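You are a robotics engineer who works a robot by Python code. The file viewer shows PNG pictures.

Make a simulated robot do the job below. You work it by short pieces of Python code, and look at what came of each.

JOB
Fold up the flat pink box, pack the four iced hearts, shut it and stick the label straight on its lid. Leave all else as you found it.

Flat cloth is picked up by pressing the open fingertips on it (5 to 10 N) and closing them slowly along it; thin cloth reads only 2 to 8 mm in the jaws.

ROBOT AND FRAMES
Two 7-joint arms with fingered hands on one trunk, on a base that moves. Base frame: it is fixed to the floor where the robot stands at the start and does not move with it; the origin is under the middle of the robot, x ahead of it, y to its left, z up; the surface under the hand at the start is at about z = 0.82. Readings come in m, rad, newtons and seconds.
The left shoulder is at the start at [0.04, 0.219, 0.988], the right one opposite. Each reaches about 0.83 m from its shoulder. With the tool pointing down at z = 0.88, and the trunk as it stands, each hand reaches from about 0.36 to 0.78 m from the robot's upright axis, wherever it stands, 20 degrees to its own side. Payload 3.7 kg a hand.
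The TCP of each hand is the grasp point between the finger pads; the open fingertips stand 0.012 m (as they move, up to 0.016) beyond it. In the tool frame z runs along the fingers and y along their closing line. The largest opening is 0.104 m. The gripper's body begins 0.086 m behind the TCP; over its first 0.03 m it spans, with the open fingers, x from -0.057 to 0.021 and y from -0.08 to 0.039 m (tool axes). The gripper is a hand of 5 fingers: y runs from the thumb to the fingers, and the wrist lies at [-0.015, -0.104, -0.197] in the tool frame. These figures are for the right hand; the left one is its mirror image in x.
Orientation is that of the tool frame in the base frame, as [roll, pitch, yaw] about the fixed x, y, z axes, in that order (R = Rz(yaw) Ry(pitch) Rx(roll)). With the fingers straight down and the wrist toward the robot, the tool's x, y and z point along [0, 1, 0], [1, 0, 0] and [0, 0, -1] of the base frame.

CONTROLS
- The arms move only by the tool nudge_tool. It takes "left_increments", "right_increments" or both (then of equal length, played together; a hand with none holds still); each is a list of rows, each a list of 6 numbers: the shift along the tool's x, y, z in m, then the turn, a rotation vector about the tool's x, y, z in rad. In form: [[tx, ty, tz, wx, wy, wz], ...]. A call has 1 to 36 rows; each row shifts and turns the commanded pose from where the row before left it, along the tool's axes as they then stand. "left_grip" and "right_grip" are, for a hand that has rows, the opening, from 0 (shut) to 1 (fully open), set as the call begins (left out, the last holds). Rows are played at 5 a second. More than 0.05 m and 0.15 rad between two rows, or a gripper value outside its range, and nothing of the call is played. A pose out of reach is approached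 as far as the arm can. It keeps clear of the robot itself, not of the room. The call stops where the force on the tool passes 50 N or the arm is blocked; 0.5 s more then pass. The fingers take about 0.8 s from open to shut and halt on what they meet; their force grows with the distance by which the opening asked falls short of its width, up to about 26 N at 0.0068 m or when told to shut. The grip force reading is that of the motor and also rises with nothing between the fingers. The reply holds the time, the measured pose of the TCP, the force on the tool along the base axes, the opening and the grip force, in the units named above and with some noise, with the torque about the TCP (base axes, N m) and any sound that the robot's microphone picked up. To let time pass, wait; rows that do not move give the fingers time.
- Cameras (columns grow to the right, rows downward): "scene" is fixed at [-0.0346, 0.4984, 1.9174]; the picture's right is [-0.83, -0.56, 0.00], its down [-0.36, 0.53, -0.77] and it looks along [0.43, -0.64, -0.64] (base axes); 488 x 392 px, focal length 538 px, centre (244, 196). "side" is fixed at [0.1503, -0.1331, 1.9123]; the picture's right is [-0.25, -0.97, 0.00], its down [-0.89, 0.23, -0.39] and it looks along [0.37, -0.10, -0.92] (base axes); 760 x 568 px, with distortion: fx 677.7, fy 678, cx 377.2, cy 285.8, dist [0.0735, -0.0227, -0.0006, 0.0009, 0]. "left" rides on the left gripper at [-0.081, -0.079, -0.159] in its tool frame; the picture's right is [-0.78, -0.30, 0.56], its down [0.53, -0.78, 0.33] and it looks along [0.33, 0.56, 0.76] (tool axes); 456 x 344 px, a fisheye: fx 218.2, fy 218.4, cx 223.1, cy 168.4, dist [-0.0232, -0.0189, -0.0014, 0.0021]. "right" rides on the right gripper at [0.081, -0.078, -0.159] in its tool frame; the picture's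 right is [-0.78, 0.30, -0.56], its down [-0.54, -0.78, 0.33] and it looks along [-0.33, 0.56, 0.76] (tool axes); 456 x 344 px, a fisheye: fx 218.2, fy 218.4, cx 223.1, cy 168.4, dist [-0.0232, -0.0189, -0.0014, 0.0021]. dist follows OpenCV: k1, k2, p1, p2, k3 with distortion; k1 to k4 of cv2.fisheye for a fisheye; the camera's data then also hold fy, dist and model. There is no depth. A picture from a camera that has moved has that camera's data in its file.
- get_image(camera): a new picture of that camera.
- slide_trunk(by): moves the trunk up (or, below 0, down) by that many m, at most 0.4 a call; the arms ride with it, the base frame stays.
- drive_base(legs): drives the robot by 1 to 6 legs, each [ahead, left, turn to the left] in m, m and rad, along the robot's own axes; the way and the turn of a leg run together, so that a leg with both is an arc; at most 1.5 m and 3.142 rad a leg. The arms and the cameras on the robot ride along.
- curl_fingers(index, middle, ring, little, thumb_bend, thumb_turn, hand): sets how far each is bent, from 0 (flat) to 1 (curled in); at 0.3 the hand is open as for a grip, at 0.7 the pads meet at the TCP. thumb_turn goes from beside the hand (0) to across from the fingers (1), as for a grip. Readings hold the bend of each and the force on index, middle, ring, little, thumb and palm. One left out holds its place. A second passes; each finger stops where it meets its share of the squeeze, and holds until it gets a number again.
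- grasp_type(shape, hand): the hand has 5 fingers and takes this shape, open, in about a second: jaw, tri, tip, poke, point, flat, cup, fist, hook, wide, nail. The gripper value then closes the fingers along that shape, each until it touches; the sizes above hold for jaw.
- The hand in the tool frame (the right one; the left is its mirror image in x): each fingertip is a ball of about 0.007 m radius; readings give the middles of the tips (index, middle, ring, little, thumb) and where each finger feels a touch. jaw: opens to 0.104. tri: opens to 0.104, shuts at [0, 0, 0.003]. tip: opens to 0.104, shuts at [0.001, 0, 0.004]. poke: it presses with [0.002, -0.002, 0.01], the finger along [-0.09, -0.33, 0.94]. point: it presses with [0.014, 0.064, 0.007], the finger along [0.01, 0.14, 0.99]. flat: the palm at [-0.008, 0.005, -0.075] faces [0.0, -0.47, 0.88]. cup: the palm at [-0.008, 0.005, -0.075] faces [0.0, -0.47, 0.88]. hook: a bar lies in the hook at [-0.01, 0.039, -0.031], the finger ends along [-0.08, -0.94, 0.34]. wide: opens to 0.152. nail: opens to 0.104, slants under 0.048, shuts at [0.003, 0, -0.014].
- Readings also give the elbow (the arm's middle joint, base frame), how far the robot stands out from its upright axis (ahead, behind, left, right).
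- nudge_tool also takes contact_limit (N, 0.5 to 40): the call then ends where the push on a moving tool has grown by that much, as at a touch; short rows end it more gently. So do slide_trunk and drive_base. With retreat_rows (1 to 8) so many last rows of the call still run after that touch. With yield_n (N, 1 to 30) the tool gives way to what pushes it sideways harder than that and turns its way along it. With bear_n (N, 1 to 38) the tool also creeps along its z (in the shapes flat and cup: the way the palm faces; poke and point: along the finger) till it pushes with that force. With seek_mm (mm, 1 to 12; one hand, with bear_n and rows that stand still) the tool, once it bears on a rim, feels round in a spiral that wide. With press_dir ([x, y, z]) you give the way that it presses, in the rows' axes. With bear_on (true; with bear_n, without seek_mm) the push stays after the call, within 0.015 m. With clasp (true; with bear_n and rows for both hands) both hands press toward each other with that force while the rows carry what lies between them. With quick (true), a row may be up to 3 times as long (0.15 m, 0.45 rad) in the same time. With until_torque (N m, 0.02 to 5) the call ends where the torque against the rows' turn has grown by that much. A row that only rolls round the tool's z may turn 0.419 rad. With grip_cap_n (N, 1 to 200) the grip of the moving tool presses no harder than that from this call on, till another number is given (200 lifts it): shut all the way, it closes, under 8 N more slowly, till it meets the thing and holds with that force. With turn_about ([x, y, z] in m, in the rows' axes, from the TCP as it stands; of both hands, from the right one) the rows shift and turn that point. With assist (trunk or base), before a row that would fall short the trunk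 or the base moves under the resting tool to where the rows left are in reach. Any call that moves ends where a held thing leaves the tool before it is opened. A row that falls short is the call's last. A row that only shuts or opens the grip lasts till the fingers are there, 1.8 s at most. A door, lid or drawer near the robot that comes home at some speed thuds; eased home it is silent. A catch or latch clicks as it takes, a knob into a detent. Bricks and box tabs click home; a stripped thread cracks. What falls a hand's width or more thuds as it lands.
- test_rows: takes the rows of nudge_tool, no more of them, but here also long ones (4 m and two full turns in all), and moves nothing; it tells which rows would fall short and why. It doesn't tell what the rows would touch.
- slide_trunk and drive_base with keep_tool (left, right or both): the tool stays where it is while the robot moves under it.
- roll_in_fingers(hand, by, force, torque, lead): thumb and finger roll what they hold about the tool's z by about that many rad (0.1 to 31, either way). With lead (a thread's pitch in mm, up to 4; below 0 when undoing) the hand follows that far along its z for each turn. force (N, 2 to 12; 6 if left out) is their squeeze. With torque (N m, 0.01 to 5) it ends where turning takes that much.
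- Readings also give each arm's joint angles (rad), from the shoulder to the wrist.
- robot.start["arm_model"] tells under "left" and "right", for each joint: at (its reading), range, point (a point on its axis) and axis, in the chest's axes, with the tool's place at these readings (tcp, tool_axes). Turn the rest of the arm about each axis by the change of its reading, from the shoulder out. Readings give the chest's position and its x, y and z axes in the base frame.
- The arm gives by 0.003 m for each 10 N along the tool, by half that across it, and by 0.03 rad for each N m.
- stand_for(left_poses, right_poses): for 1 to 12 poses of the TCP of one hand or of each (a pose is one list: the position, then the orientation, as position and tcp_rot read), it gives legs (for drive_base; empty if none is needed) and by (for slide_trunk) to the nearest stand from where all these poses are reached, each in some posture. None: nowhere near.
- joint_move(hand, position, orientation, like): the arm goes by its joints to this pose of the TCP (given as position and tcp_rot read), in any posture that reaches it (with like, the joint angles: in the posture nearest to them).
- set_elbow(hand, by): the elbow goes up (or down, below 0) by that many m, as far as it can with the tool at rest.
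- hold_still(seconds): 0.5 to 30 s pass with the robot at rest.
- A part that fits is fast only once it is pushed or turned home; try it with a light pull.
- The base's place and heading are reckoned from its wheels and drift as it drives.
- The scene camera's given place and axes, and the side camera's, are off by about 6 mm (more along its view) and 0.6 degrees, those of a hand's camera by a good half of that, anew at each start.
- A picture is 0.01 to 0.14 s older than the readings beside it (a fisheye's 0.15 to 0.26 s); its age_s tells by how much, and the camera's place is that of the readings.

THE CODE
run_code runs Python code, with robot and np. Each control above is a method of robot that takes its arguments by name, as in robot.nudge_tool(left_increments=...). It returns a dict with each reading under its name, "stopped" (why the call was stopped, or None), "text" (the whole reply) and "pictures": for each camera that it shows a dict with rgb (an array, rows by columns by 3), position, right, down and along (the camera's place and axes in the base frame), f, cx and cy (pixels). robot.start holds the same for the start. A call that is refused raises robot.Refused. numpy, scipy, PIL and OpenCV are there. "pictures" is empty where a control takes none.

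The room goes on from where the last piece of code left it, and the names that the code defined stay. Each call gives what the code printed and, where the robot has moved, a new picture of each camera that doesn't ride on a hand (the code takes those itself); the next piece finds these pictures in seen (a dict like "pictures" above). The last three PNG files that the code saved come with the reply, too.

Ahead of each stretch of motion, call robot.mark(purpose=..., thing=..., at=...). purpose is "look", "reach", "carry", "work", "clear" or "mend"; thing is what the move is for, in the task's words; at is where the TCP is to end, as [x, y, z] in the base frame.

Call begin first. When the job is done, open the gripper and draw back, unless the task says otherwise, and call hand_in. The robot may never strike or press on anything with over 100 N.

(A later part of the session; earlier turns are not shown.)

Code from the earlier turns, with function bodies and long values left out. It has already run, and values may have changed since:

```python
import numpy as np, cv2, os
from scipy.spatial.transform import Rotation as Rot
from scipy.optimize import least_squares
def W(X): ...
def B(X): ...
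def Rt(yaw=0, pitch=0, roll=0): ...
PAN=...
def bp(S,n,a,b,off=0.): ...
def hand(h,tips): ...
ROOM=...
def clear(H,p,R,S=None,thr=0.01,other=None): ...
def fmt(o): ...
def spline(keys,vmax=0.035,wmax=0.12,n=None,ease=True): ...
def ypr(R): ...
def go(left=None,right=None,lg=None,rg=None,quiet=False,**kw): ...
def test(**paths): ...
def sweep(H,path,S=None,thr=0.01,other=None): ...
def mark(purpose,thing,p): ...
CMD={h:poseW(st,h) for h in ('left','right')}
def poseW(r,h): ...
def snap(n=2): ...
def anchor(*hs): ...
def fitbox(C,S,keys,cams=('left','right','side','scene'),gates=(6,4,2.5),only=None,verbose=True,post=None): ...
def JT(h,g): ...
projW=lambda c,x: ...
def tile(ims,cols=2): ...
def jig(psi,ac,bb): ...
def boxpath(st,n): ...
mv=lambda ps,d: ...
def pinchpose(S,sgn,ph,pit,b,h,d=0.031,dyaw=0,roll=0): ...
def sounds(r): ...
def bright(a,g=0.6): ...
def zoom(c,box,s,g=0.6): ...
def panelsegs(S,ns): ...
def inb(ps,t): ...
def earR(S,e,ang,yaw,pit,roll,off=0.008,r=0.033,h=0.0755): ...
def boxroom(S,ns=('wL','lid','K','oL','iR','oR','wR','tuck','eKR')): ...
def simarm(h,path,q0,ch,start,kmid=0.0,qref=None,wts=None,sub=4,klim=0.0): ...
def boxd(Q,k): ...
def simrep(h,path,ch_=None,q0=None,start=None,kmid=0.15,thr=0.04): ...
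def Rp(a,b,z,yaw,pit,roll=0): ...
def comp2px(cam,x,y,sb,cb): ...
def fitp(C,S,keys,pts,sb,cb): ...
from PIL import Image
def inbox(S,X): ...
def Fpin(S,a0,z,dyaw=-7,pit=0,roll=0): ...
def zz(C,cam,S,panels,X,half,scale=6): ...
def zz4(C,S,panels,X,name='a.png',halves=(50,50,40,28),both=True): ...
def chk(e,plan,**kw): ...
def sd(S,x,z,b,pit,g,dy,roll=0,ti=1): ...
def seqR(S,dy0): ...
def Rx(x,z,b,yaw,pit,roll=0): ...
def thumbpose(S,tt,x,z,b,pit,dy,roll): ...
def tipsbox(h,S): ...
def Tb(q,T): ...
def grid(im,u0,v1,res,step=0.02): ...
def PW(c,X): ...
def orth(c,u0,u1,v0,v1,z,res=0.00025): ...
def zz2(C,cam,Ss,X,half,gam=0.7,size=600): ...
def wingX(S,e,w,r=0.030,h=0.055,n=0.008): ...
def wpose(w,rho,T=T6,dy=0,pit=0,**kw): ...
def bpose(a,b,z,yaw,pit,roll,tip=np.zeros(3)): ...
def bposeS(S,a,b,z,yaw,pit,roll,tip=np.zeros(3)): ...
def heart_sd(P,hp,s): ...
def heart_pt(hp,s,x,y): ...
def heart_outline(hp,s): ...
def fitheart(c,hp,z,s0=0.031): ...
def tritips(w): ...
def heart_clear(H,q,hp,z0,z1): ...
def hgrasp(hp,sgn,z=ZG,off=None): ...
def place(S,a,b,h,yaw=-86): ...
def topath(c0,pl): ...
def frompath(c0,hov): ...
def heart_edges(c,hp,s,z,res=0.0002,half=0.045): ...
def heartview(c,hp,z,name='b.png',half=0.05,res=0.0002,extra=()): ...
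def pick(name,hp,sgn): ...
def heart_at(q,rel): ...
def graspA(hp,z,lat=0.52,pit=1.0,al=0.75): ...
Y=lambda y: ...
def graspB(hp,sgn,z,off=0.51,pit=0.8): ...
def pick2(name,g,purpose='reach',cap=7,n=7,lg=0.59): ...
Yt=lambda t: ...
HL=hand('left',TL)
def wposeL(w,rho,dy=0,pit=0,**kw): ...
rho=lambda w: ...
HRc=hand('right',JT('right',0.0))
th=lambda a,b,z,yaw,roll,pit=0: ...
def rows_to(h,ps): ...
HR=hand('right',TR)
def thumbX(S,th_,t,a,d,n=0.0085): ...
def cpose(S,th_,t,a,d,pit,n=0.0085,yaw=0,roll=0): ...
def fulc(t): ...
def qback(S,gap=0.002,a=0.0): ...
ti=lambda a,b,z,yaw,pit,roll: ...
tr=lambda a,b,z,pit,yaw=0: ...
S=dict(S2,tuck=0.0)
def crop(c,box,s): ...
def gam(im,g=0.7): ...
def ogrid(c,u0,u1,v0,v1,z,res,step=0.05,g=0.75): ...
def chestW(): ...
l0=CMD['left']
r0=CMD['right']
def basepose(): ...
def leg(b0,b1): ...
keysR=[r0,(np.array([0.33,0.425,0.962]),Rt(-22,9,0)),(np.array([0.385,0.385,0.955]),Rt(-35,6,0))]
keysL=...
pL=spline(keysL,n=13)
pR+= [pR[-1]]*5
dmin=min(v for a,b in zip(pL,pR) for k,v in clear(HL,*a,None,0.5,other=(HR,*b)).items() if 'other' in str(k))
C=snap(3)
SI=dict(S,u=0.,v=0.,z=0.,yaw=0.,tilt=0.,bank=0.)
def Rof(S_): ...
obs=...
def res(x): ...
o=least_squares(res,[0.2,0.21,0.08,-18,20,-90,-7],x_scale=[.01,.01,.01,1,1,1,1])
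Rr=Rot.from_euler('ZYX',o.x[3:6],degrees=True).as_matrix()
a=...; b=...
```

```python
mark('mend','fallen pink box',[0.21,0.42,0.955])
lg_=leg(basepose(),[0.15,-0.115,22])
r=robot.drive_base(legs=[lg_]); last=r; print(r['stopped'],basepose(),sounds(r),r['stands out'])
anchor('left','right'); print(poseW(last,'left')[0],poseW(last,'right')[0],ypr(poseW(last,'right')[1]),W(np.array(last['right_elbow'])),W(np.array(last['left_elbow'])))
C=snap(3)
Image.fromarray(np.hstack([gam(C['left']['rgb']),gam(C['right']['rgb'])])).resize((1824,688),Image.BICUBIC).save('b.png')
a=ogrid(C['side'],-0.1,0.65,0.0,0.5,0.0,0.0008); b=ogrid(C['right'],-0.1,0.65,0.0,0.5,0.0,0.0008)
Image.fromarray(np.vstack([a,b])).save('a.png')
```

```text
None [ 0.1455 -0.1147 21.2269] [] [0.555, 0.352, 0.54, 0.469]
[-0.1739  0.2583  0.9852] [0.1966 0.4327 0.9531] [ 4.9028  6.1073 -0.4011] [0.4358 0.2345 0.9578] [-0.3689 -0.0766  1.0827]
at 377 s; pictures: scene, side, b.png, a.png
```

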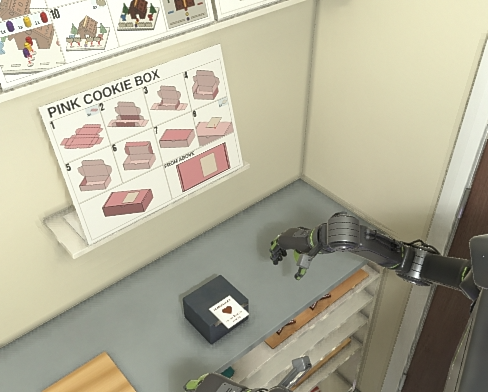

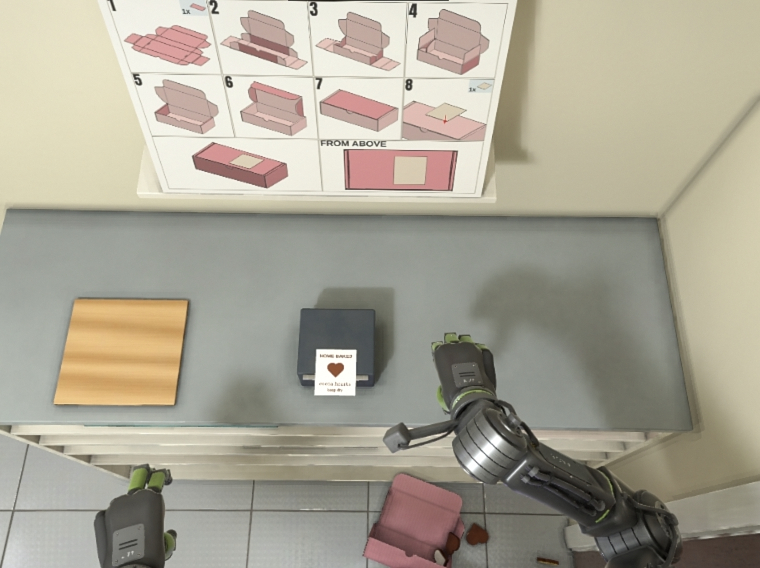

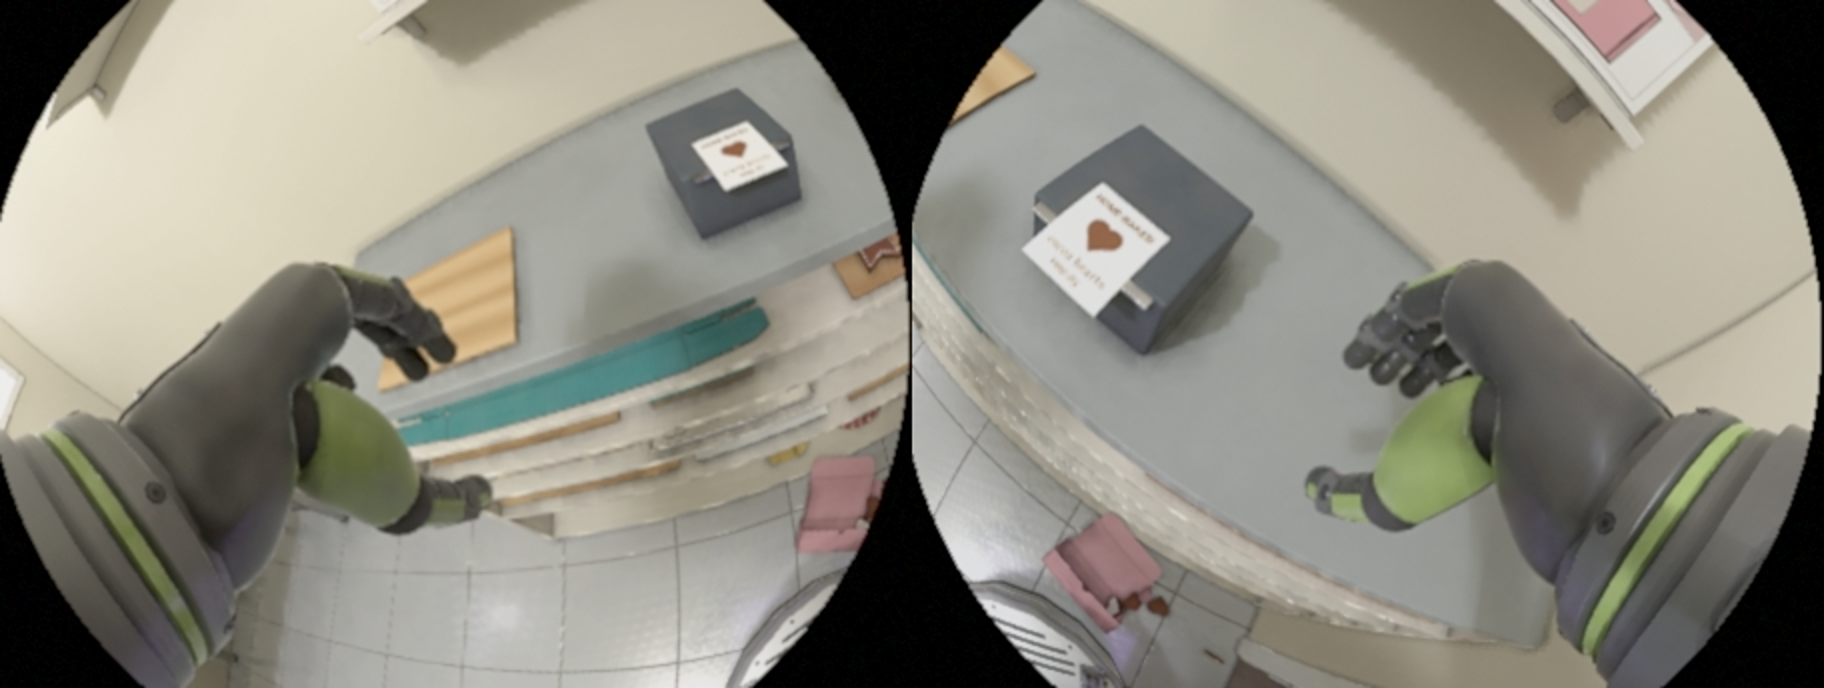

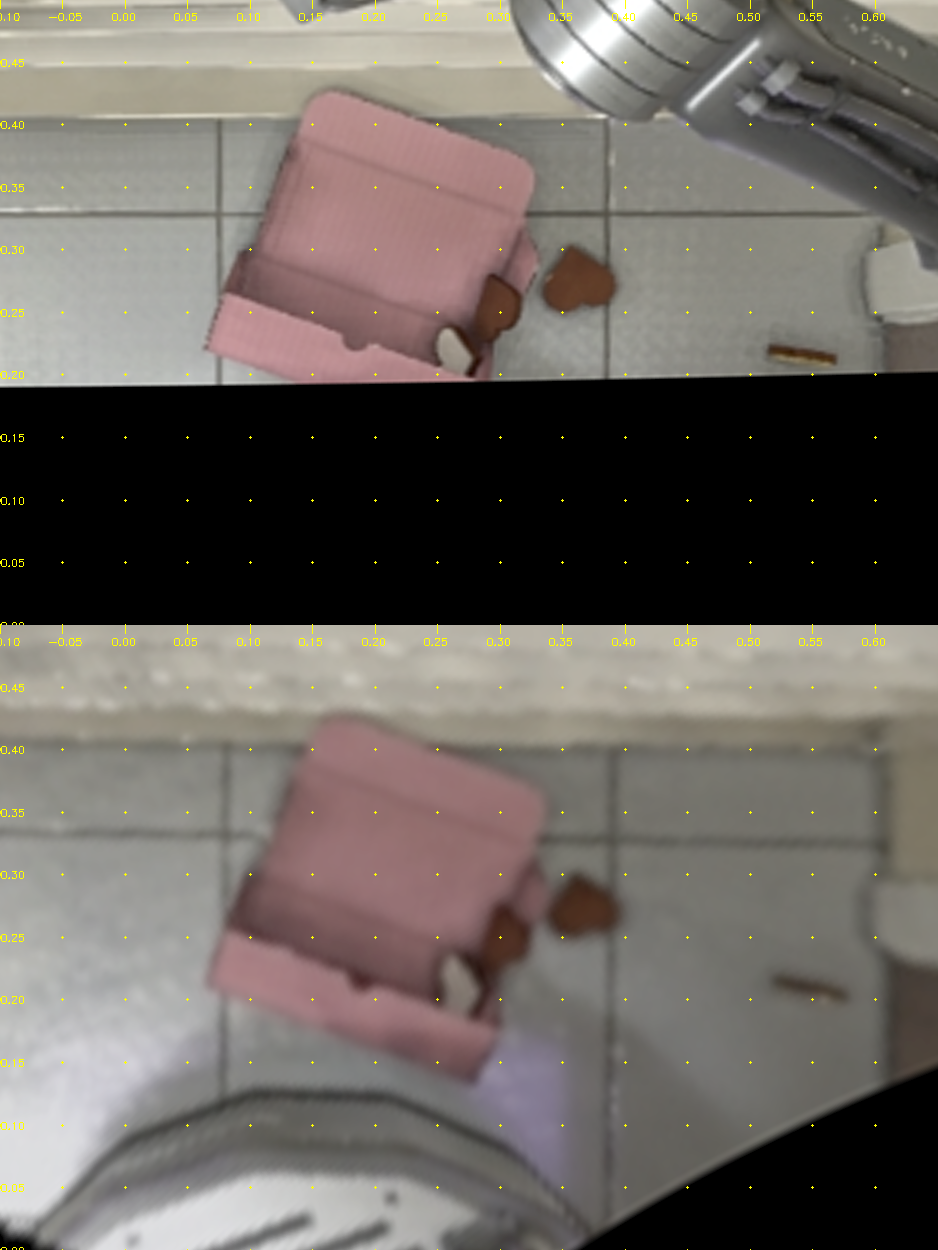

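```python
obs=[('side',('F',-0.1055,-0.1013),(0.081,0.266)),('side',('base',-0.1055,-0.0515),(0.065,0.221)),('side',('K',-0.1055,0.1008),(0.096,0.299)),('side',('F',0,-0.1013),(0.186,0.230)),('side',('lid',-0.097,0.2003),(0.137,0.386)),('side',('lid',0.097,0.2003),(0.320,0.324)),
('right',('F',-0.1055,-0.1013),(0.084,0.255)),('right',('base',-0.1055,-0.0515),(0.066,0.213)),('right',('F',0.1055,-0.1013),(0.299,0.178)),('right',('base',0.1055,-0.0515),(0.282,0.132))]
def res(x):
    Rr=Rot.from_euler('ZYX',x[3:6],degrees=True).as_matrix(); out=[]
    for cam,(n,a,b),uv in obs:
        X=x[:3]+Rr@bp(dict(SI,lid=x[6]),n,a,b,0); out+=list(PW(C[cam],X+([0.005,-0.003,0] if cam=='right' else 0))-PW(C[cam],np.array([*uv,0.])))
    for a in (-0.1055,0.1055): out.append(((x[:3]+Rr@bp(SI,'base',a,0.0515,0))[2]-0.001)*1000)
    out.append((x[6]+5)/3)
    return np.array(out)
o=least_squares(res,[0.2,0.21,0.05,-18,0,-70,-5],x_scale=[.01,.01,.01,1,1,1,1]); print(o.x,np.round(o.fun,1))
Rr=Rot.from_euler('ZYX',o.x[3:6],degrees=True).as_matrix()
for n,a,b in [('base',-0.1055,0.0515),('base',0.1055,0.0515),('base',-0.1055,-0.0515),('base',0.1055,-0.0515),('F',0,-0.1013),('K',-0.1055,0.1008),('K',0.1055,0.1008),('lid',0.097,0.2003),('tuck',-0.09,0.24),('tuck',0.09,0.24)]: print(n,a,b,(o.x[:3]+Rr@bp(dict(SI,lid=o.x[6]),n,a,b,0)).round(3))
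Sf=dict(S,u=o.x[0],v=o.x[1],z=o.x[2],yaw=o.x[3],tilt=o.x[5],bank=0.,lid=o.x[6])
print(np.abs(Rof(Sf)[1]-Rr).max())
X=bp(Sf,'lid',0,0.11,0)
ims=[zz2(C,cam,[(Sf,['base','F','K','lid','tuck','wL','wR','oL','oR'],(0,255,255))],X,h_) for cam,h_ in (('side',70),('right',45),('left',45))]
Image.fromarray(np.hstack(ims)).save('a.png')
crop(C['side'],(350,460,570,568),6).save('b.png')
```

```text
[  0.1717   0.2013   0.049  -19.486   -0.071  -69.1393  -4.7979] [-0.1 -0.8 -0.1 -0.1 -0.9  0.3  0.3 -0.2 -0.9 -1.3  0.8  0.4 -0.7  0.3 -0.7  1.2  0.5  1.3  0.1  0.8 -0.2  0.   0.1]
base -0.1055 0.0515 [0.078 0.254 0.001]
base 0.1055 0.0515 [0.277 0.183 0.001]
base -0.1055 -0.0515 [0.066 0.219 0.097]
base 0.1055 -0.0515 [0.265 0.149 0.097]
F 0 -0.1013 [0.181 0.227 0.116]
K -0.1055 0.1008 [0.094 0.297 0.019]
K 0.1055 0.1008 [0.293 0.227 0.019]
lid 0.097 0.2003 [0.316 0.319 0.048]
tuck -0.09 0.24 [0.153 0.418 0.059]
tuck 0.09 0.24 [0.322 0.358 0.059]
0.0012386381005465852
at 377 s; pictures: a.png, b.png
```

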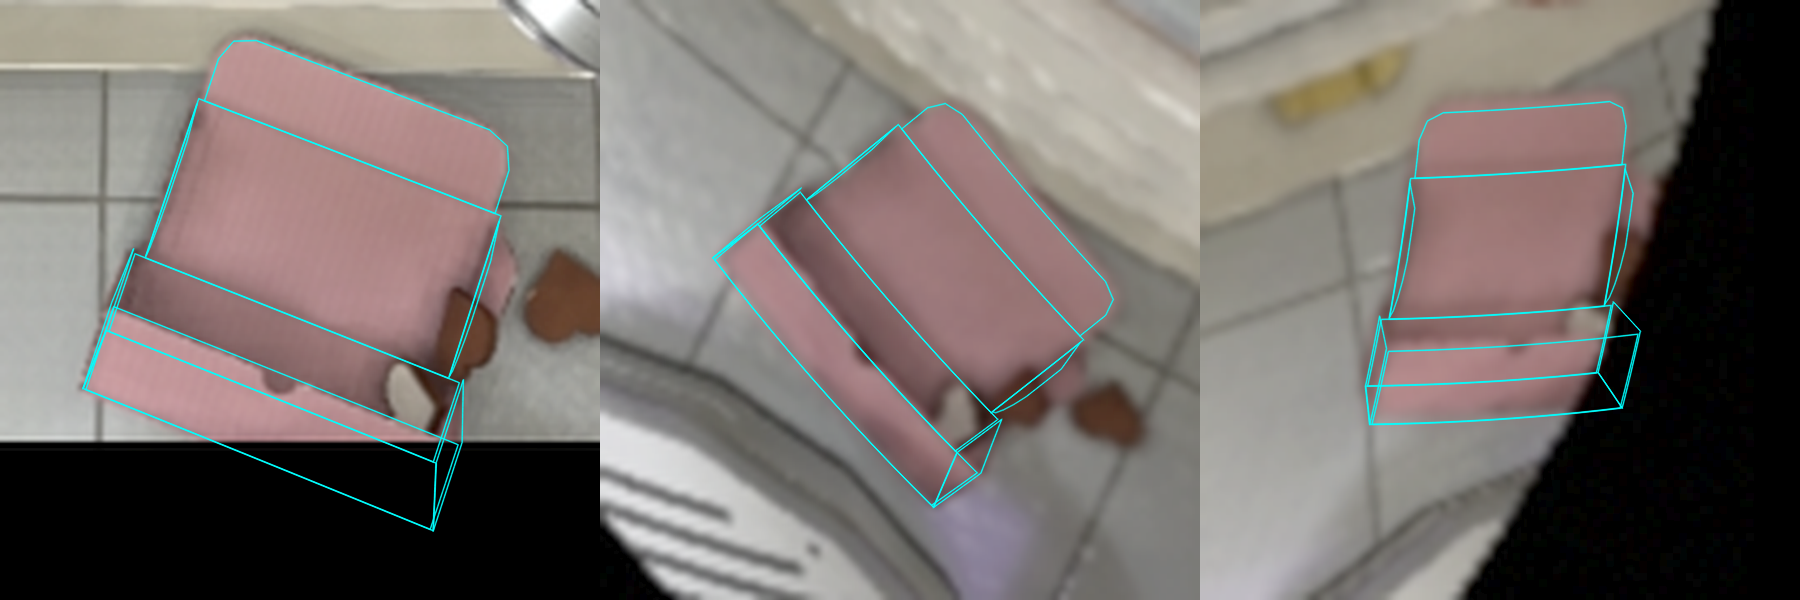

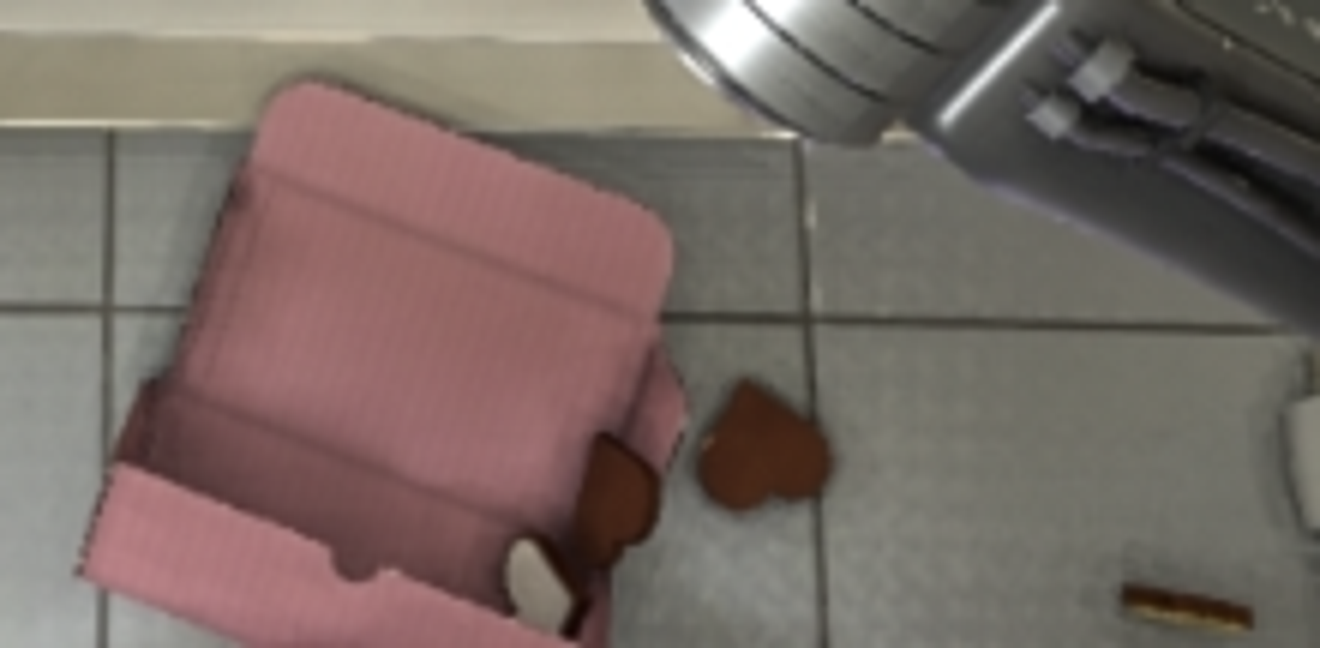

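```python
DR=np.array([0.005,-0.003,0])     # robot's reckoning minus fixed-camera frame
ROOM['floor']=([-2,-2,-0.1],[2,2,0.0])
Sf=dict(Sf,u=Sf['u']+DR[0],v=Sf['v']+DR[1],wR=68.)
def Fpin2(S_,a0,z,pit,dyaw=9):
    X=bp(S_,'F',a0,-0.0515-z,0); R=Rt(S_['yaw'],pit,0)@Rot.from_euler('z',-dyaw,degrees=True).as_matrix(); return (X-R@np.array([0,-0.001,0.002]),R)
gB=Fpin2(Sf,0.027,0.031,-55); print(gB[0],ypr(gB[1]), ypr(Fpin2(S,0,0.03,0)[1]),S['yaw'])
HR6=hand('right',JT('right',0.055/0.104))
for dz in (0,0.02,0.04): print(fmt(clear(HR6,*mv(gB,np.array([0.002,0.006,0])*(dz>0)+[0,0,dz]),Sf,0.06)))
print(fmt(clear(HRc,*gB,Sf,0.02)))
hovB=mv(gB,np.array([0.005,0.008,0.095+0.385]))
r0=CMD['right']
keysR=[r0,(np.array([0.205,0.31,0.925]),Rt(2,0,0)),(np.array([0.205,0.245,0.78]),Rt(-4,-20,0)),(np.array([0.205,0.222,0.66]),Rt(-9,-38,0)),hovB]
pR=spline(keysR,vmax=0.04); print(len(pR)); sweep(HR6,pR,None,0.08)
o=simrep('right',pR,thr=0.08); print([x[1].round(2).tolist() for x in o[::3]]); test(right=pR)
print(min(v for b in pR for k,v in clear(HL,*CMD['left'],None,0.5,other=(HR6,*b)).items() if 'other' in str(k)))
```

```text
[0.2062 0.2012 0.1093] [-14.2951 -54.6658  -7.3623] [ 1.2  0.  -0. ] -7.8
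F/index:25 F/index1:35 F/little:30 F/little1:47 F/middle:29 F/middle1:43 F/palm:45 F/ring:31 F/ring1:45 F/thumb:25 F/thumb1:43 K/index:58 K/index1:59 K/little:59 K/middle:47 K/middle1:47 K/ring:50 K/ring1:51 base/index:30 base/little:51 base/middle:30 base/ring:35 base/thumb:32 counter/wrist:50 eFR/little:36 eFR/little1:53 eFR/palm:60 eFR/ring:48 eKR/little:44 eKR/ring:51 iR/little:31 iR/little1:45 iR/palm:56 iR/ring:46 iR/ring1:53 lid/index:56 lid/index1:56 lid/little:54 lid/little1:54 lid/middle:43 lid/middle1:43 lid/ring:45 lid/ring1:45 oR/little:35 oR/little1:48 oR/palm:58 oR/ring:49 oR/ring1:56 sR/little:31 sR/little1:45 sR/palm:56 sR/ring:46 sR/ring1:53 wR/little:46 wR/little1:46 wR/ring:58 wR/ring1:58
F/index:9 F/index1:34 F/little:22 F/little1:50 F/middle:13 F/middle1:43 F/palm:60 F/ring:16 F/ring1:46 F/thumb:41 base/index:43 base/middle:43 base/ring:48 base/thumb:53 counter/wrist:44 eFR/little:39 eFR/little1:59 eFR/ring:48 eKR/little:60 iR/little:36 iR/little1:55 iR/ring:46 iR/ring1:60 oR/little:39 oR/little1:57 oR/ring:50 sR/little:36 sR/little1:55 sR/ring:46 sR/ring1:60 wR/little:55 wR/little1:55
F/index:1 F/index1:35 F/little:21 F/little1:51 F/middle:1 F/middle1:39 F/ring:6 F/ring1:43 F/thumb:59 base/index:50 base/middle:50 base/ring:55 counter/wrist:44 eFR/little:43 eFR/ring:49 iR/little:39 iR/ring:47 oR/little:42 oR/ring:51 sR/little:39 sR/ring:47
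F/index:-1 F/index1:18 F/little:6 F/middle:2 F/ring:5 F/thumb:-1
14
clear(14 rows): counter/cam:65@13 counter/flange:70@13 counter/index:79@6 counter/index1:79@6 counter/middle:71@6 counter/middle1:71@6 counter/ring:74@6 counter/ring1:74@6 counter/wrist:42@13
right margin -0.18@3 links: counter:48@13 | end elbow [0.436 0.062 0.857] q [ 0.02  0.39 -0.33  1.48  0.71 -1.5   0.82]
[[0.44, 0.22, 0.95], [0.43, 0.18, 0.91], [0.44, 0.09, 0.87], [0.43, 0.05, 0.85], [0.43, 0.06, 0.85]]
test: every row is in reach
right fingertips at the last pose, as now bent (base frame): [[0.17, -0.257, 0.563], [0.162, -0.272, 0.561], [0.157, -0.287, 0.56], [0.158, -0.307, 0.564], [0.131, -0.25, 0.615]]
0.13531057680479996
at 377 s; pictures: scene, side
```

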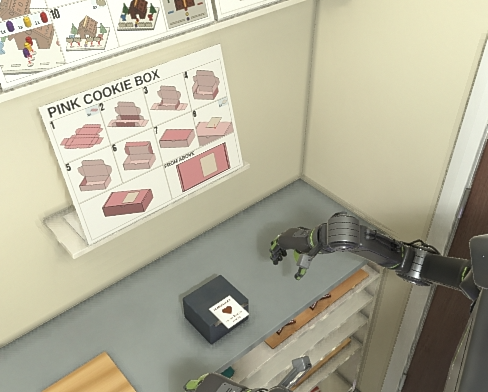

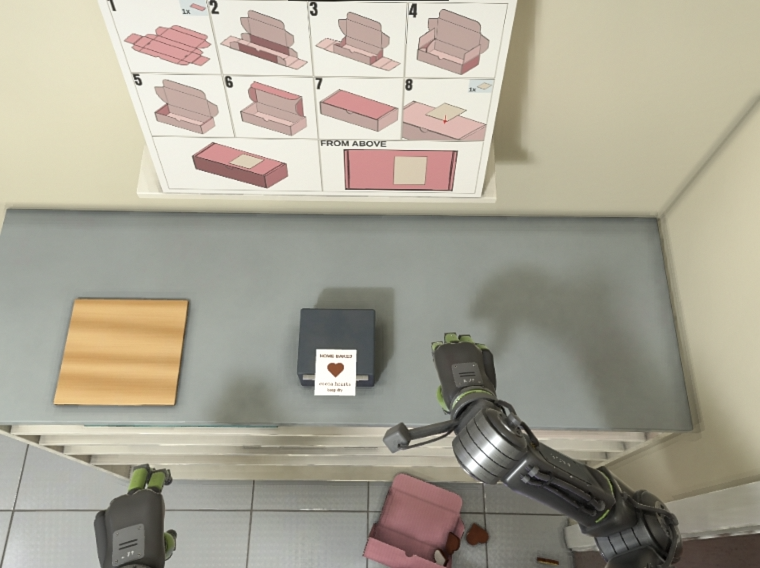

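```python
gB=Fpin2(Sf,0.027,0.031,-50)
hovB=mv(gB,np.array([0.002,0.002,0.10+0.385]))
keysR=[r0,(np.array([0.205,0.315,0.915]),Rt(2,0,0)),(np.array([0.205,0.245,0.78]),Rt(-4,-20,0)),(np.array([0.205,0.215,0.67]),Rt(-9,-36,0)),hovB]
pR=spline(keysR,vmax=0.04); test(right=pR)
mark('mend','fallen pink box',gB[0])
r=go(right=pR,rg=0.49)
print(last['trunk travel left (down, up)'])
if r['stopped'] is None:
    r=robot.slide_trunk(by=max(-0.385,last['trunk travel left (down, up)'][0])); last=r
    print(r['stopped'],sounds(r),r['stands out'],r['trunk travel left (down, up)'],r['chest position'])
    anchor('left','right'); print(poseW(last,'left')[0],poseW(last,'right')[0],ypr(poseW(last,'right')[1]),W(np.array(last['right_elbow'])),W(np.array(last['left_elbow'])))
C=snap(3)
Image.fromarray(np.hstack([gam(C['left']['rgb']),gam(C['right']['rgb'])])).resize((1824,688),Image.BICUBIC).save('b.png')
```

```text
test: every row is in reach
right fingertips at the last pose, as now bent (base frame): [[0.166, -0.254, 0.569], [0.158, -0.269, 0.567], [0.154, -0.285, 0.567], [0.155, -0.304, 0.572], [0.124, -0.245, 0.618]]
t=380.6 stopped=None
  left p [-0.1741  0.2586  0.985 ] ypr [15.  14.9 -0.1] dcmd [-0.3  0.2 -0.2] F [-0.1  0.1 -0.9] w 0.0545 ff [0.0, 0.0, 0.0, 0.0, 0.1, 0.1] elb [-0.369 -0.077  1.083] m0.16 sw76
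  right p [0.2099 0.2034 0.5924] ypr [-13.7 -49.7  -6.8] dcmd [ 1.7  0.3 -2.1] F [ 0.6  0.4 -0.7] w 0.0738 ff [0.1, 0.0, 0.1, 0.1, 0.1, 0.0] elb [0.497 0.142 0.918] m0.85 sw70
  > right joints allow a turn about the tool's z of: [1.92, -1.92] | stops so far: 1
[-0.387, 0.084]
None [] [0.521, 0.479, 0.54, 0.5] [-0.002, 0.469] [-0.1484, -0.1132, 0.7656]
[-0.1751  0.2563  0.6013] [0.2097 0.2042 0.2092] [-13.6611 -49.251   -6.8755] [0.4995 0.1467 0.5328] [-0.3712 -0.0744  0.7004]
at 386 s; pictures: scene, side, b.png
```

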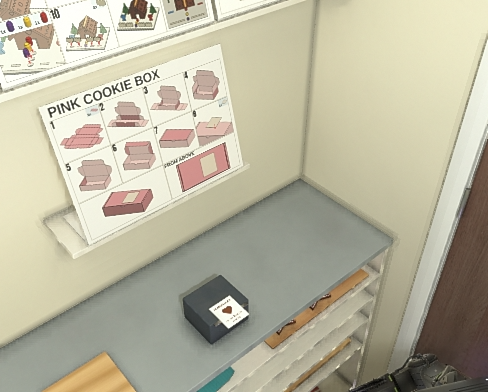

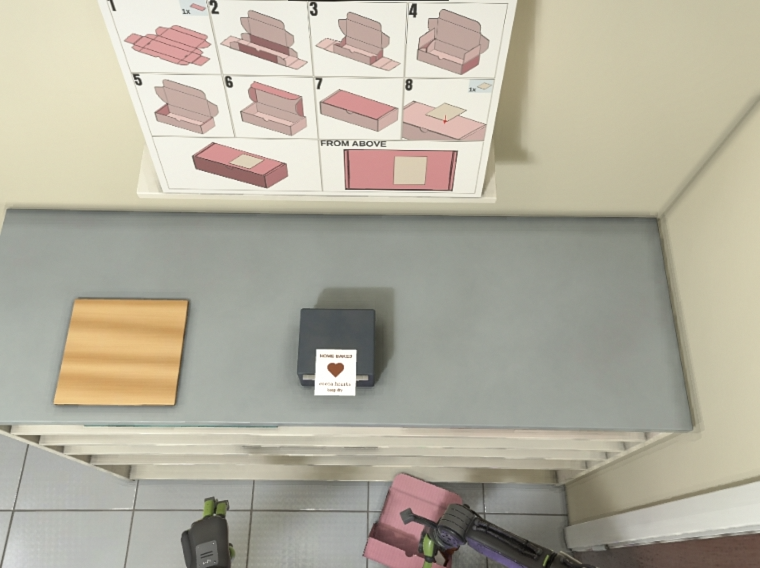

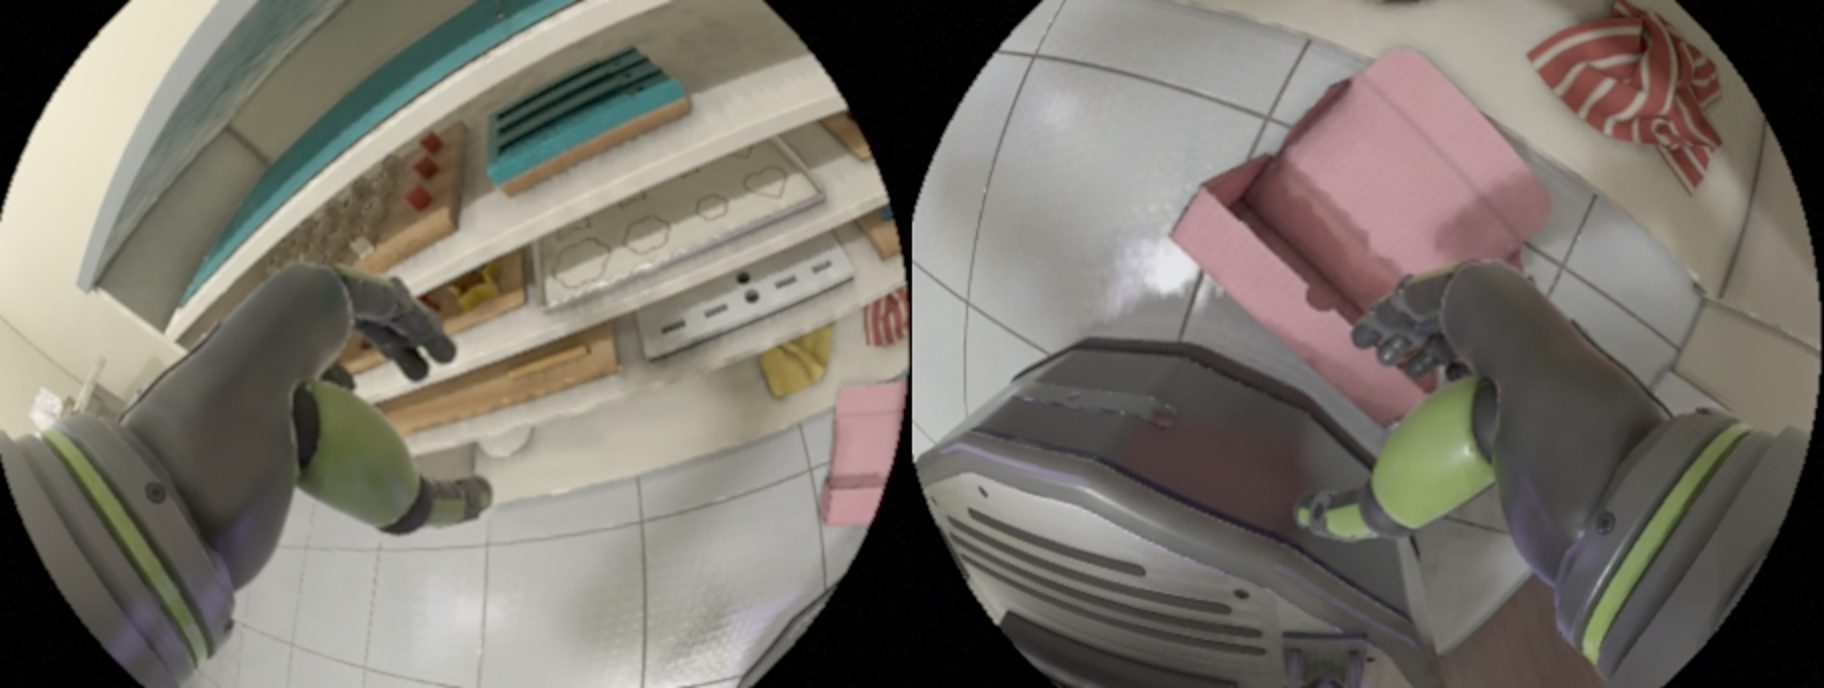

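```python
Sf2=fitbox(C,Sf,['u','v','yaw','tilt','z'],('right',),(8,4,2))
Sf2=fitbox(C,Sf2,['u','v','yaw','tilt','z','lid','wL'],('right',),(4,3,2))
for a in (-0.1055,0.1055): print(bp(Sf2,'base',a,0.0515,0))
im=gam(C['right']['rgb']).copy(); s=3; im=cv2.resize(im,None,fx=s,fy=s,interpolation=cv2.INTER_CUBIC)
def drawP(im,c,P_,col,s=3,closed=True):
    P_=np.asarray(P_); Q=np.concatenate([np.linspace(x,y,8) for x,y in zip(P_,np.roll(P_,-1,0))][:None if closed else -1])
    uv=np.array([np.ravel(PW(c,x)) for x in Q]); cv2.polylines(im,[np.round((uv+0.5)*s).astype(np.int32)],False,col,1)
for n in ('base','F','K','lid','tuck','wL','wR','oL','oR'): drawP(im,C['right'],[bp(Sf2,n,a,b,0) for a,b in PAN[n][3]],(0,255,255))
b0=basepose(); t=np.radians(np.arange(0,360,6))
for rr,z,col in ((0.255,0.03,(255,255,0)),(0.235,0.20,(0,255,0)),(0.235,0.25,(255,0,0))):
    P_=np.stack([b0[0]+rr*np.cos(t),b0[1]+rr*np.sin(t),0*t+z],1)[3:26]; drawP(im,C['right'],P_,col,closed=False)
Image.fromarray(im).save('a.png')
```

```text
{'u': 0.1742, 'v': 0.2024, 'yaw': -20.2, 'F': 88.5, 'K': 90.6, 'lid': -4.8, 'eKL': 90.0, 'eKR': 90.0, 'eFL': 90.0, 'oL': 90.0, 'sL': 90.0, 'iL': 90.0, 'eFR': 90.0, 'z': 0.0455, 'tilt': -67.6, 'bank': 0.0, 'wR': 68.0, 'oR': 90.0, 'wL': 92.9, 'sR': 90.0, 'iR': 90.0, 'tuck': 0.0} med 0.17 {'right': (258, 296)}
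{'u': 0.1733, 'v': 0.2027, 'yaw': -20.3, 'F': 88.5, 'K': 90.6, 'lid': -9.0, 'eKL': 90.0, 'eKR': 90.0, 'eFL': 90.0, 'oL': 90.0, 'sL': 90.0, 'iL': 90.0, 'eFR': 90.0, 'z': 0.0408, 'tilt': -65.1, 'bank': 0.0, 'wR': 68.0, 'oR': 90.0, 'wL': 89.2, 'sR': 90.0, 'iR': 90.0, 'tuck': 0.0} med 0.13 {'right': (259, 296)}
[ 0.0819  0.2596 -0.0059]
[ 0.2798  0.1864 -0.0059]
at 386 s; pictures: a.png
```

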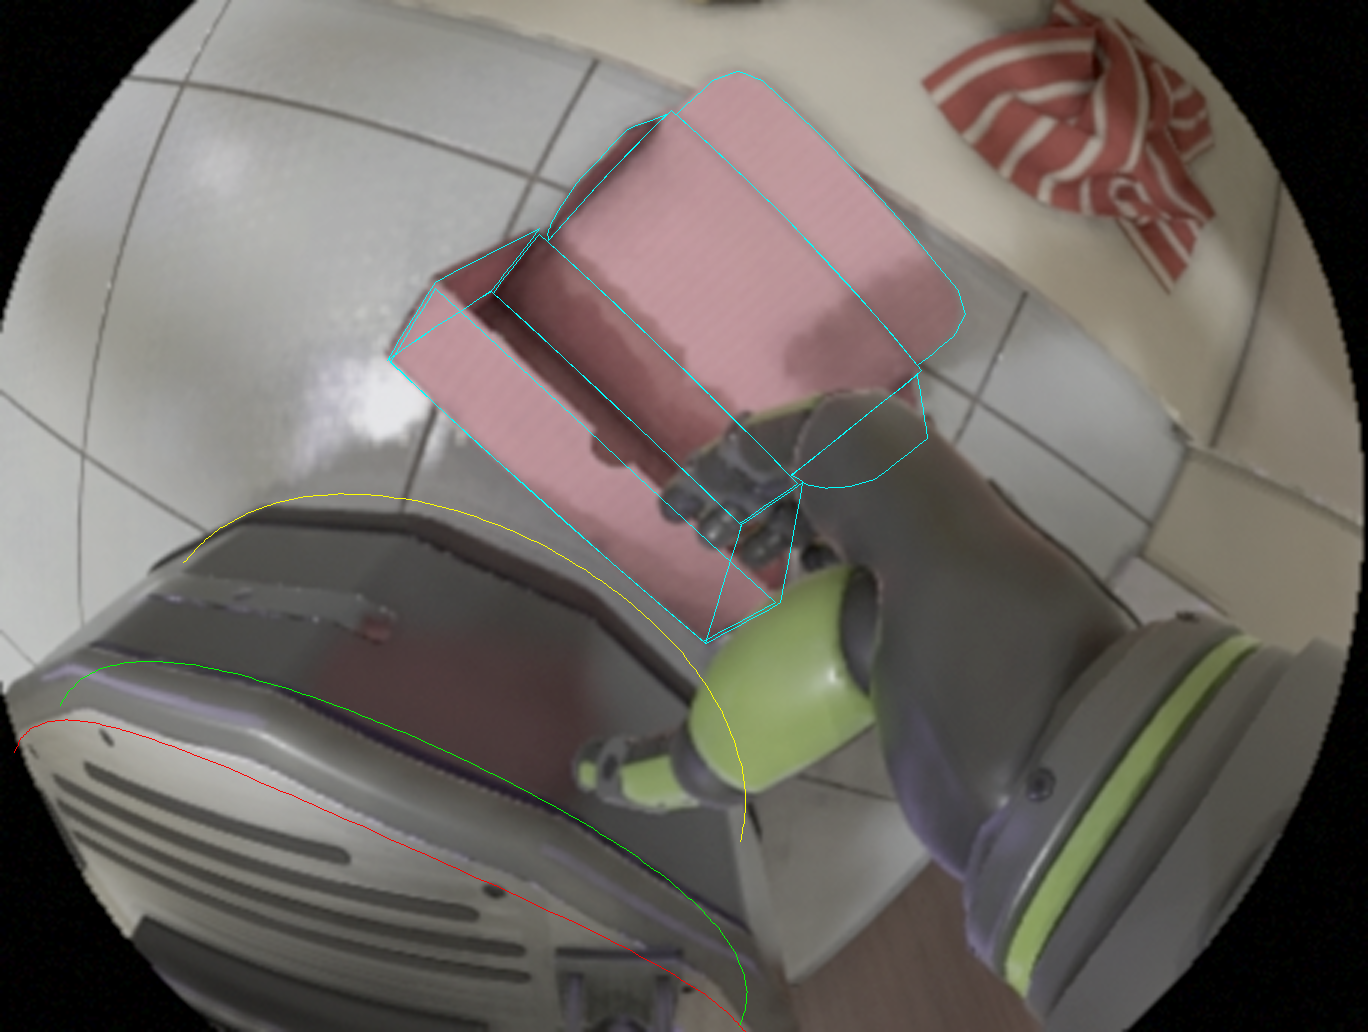

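```python
Sf2=dict(Sf2,wL=92.)
for i in range(4):
    Sf2['z']=0.001-0.0515*np.sin(np.radians(Sf2['tilt']))
    Sf2=fitbox(C,Sf2,['u','v','yaw','tilt','lid'],('right',),(4,2))
print(bp(Sf2,'F',0.027,-0.1013,0),bp(Sf,'F',0.027,-0.1013,0))
gB=Fpin2(Sf2,0.027,0.030,-50)
HR7=hand('right',np.array(last['right_fingertips']))
keys=[CMD['right'],mv(gB,np.array([0.004,0.011,0.05])),mv(gB,np.array([0.003,0.008,0.018]))+(0.015,),gB+(0.01,)]
pR=spline(keys,vmax=0.03); print(len(pR)); sweep(HR7,pR,Sf2,0.045); test(right=pR)
```

```text
{'u': 0.1734, 'v': 0.2031, 'yaw': -20.3, 'F': 88.5, 'K': 90.6, 'lid': -8.1, 'eKL': 90.0, 'eKR': 90.0, 'eFL': 90.0, 'oL': 90.0, 'sL': 90.0, 'iL': 90.0, 'eFR': 90.0, 'z': 0.0477, 'tilt': -67.9, 'bank': 0.0, 'wR': 68.0, 'oR': 90.0, 'wL': 92.0, 'sR': 90.0, 'iR': 90.0, 'tuck': 0.0} med 0.12 {'right': (258, 296)}
{'u': 0.1736, 'v': 0.2031, 'yaw': -20.3, 'F': 88.5, 'K': 90.6, 'lid': -8.0, 'eKL': 90.0, 'eKR': 90.0, 'eFL': 90.0, 'oL': 90.0, 'sL': 90.0, 'iL': 90.0, 'eFR': 90.0, 'z': 0.0487, 'tilt': -68.3, 'bank': 0.0, 'wR': 68.0, 'oR': 90.0, 'wL': 92.0, 'sR': 90.0, 'iR': 90.0, 'tuck': 0.0} med 0.12 {'right': (258, 296)}
{'u': 0.1736, 'v': 0.2031, 'yaw': -20.3, 'F': 88.5, 'K': 90.6, 'lid': -8.0, 'eKL': 90.0, 'eKR': 90.0, 'eFL': 90.0, 'oL': 90.0, 'sL': 90.0, 'iL': 90.0, 'eFR': 90.0, 'z': 0.0489, 'tilt': -68.3, 'bank': 0.0, 'wR': 68.0, 'oR': 90.0, 'wL': 92.0, 'sR': 90.0, 'iR': 90.0, 'tuck': 0.0} med 0.12 {'right': (258, 296)}
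{'u': 0.1736, 'v': 0.2031, 'yaw': -20.3, 'F': 88.5, 'K': 90.6, 'lid': -8.0, 'eKL': 90.0, 'eKR': 90.0, 'eFL': 90.0, 'oL': 90.0, 'sL': 90.0, 'iL': 90.0, 'eFR': 90.0, 'z': 0.0489, 'tilt': -68.3, 'bank': 0.0, 'wR': 68.0, 'oR': 90.0, 'wL': 92.0, 'sR': 90.0, 'iR': 90.0, 'tuck': 0.0} med 0.12 {'right': (258, 296)}
[0.2082 0.2188 0.1164] [0.2114 0.2155 0.1161]
7
clear(7 rows): F/index:12@2 F/index1:35@6 F/little:32@2 F/middle:14@2 F/middle1:44@6 F/palm:44@6 F/ring:19@2 F/ring1:45@6 F/thumb:33@6 base/index:34@6 base/middle:35@6 base/ring:39@6 base/thumb:37@6 eFR/little:40@6 eKR/little:44@6 iR/little:34@6 oR/little:37@6 sR/little:34@6
test: every row is in reach
right fingertips at the last pose, as now bent (base frame): [[0.175, -0.25, 0.073], [0.167, -0.265, 0.071], [0.161, -0.282, 0.071], [0.164, -0.301, 0.077], [0.119, -0.236, 0.14]]
at 386 s; pictures: scene, side
```

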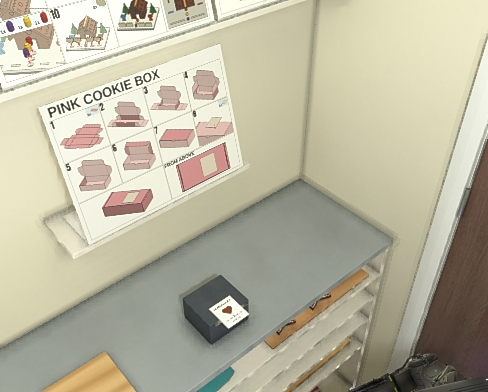

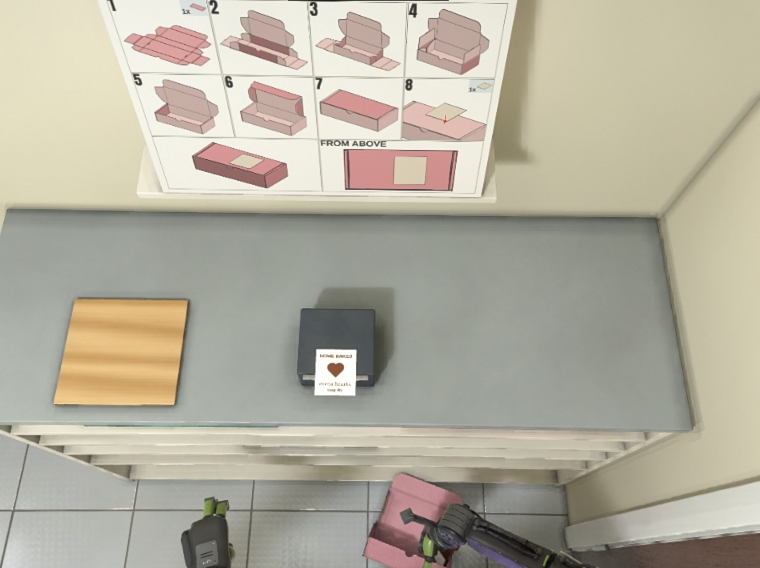

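```python
mark('mend','fallen pink box',gB[0])
r=go(right=pR,quiet=True)
if r['stopped'] is None: r=go(right=[gB]*2,rg=0.09)
print(last['right_finger forces'])
C=snap(2)
Sf3=dict(Sf2)
for i in range(2):
    Sf3['z']=0.001-0.0515*np.sin(np.radians(Sf3['tilt']))
    Sf3=fitbox(C,Sf3,['u','v','yaw','tilt'],('right',),(5,2))
print(tipsbox('right',Sf3))
def boxview(c,S_,name='a.png',s=3,ns=('base','F','K','lid','tuck','wL','wR','oL','oR'),g=0.75):
    im=cv2.resize(gam(c['rgb'],g),None,fx=s,fy=s,interpolation=cv2.INTER_CUBIC)
    for n in ns: drawP(im,c,[bp(S_,n,a,b,0) for a,b in PAN[n][3]],(0,255,255),s)
    if name: Image.fromarray(im).save(name)
    return im
boxview(C['right'],Sf3);
```

```text
t=388.3 stopped=None
  right p [0.2027 0.2046 0.1093] ypr [-14.2 -49.7  -7. ] dcmd [0.2 0.7 0.2] F [ 0.5 -1.4  0. ] w 0.0738 ff [0.1, 0.0, 0.0, 0.0, 0.0, 0.0] elb [0.44  0.134 0.494] m0.92 sw66
  > right joints allow a turn about the tool's z of: [1.047, -1.222] | stops so far: 1
t=390.0 stopped=None
  left p [-0.1745  0.2567  0.5997] ypr [15.  15.   0.1] dcmd [ 0.6  0.5 -1.6] F [ 0.   0.  -0.3] w 0.0545 ff [0.0, 0.1, 0.0, 0.0, 0.1, 0.1] elb [-0.37  -0.075  0.7  ] m0.16 sw76
  right p [0.2027 0.2047 0.1093] ypr [-14.2 -49.7  -7. ] dcmd [0.2 0.8 0.2] F [ 0.3 -0.8  0.2] w 0.0131 ff [0.0, 0.0, 0.0, 0.0, 0.0, 0.0] elb [0.44  0.134 0.494] m0.92 sw66
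  > right joints allow a turn about the tool's z of: [1.047, -1.222] | stops so far: 1
[0.0, 0.0, 0.0, 0.0, 0.0, 0.0]
{'u': 0.1729, 'v': 0.203, 'yaw': -20.3, 'F': 88.5, 'K': 90.6, 'lid': -8.0, 'eKL': 90.0, 'eKR': 90.0, 'eFL': 90.0, 'oL': 90.0, 'sL': 90.0, 'iL': 90.0, 'eFR': 90.0, 'z': 0.0489, 'tilt': -67.6, 'bank': 0.0, 'wR': 68.0, 'oR': 90.0, 'wL': 92.0, 'sR': 90.0, 'iR': 90.0, 'tuck': 0.0} med 0.13 {'right': (314, 347)}
{'u': 0.1728, 'v': 0.203, 'yaw': -20.3, 'F': 88.5, 'K': 90.6, 'lid': -8.0, 'eKL': 90.0, 'eKR': 90.0, 'eFL': 90.0, 'oL': 90.0, 'sL': 90.0, 'iL': 90.0, 'eFR': 90.0, 'z': 0.0486, 'tilt': -67.5, 'bank': 0.0, 'wR': 68.0, 'oR': 90.0, 'wL': 92.0, 'sR': 90.0, 'iR': 90.0, 'tuck': 0.0} med 0.13 {'right': (314, 347)}
[[0.0863, -0.0385, 0.0329], [0.07, -0.0359, 0.0357], [0.0523, -0.0346, 0.0393], [0.0389, -0.0342, 0.0526], [0.0758, -0.065, 0.0267]]
at 390 s; pictures: scene, side, a.png
```

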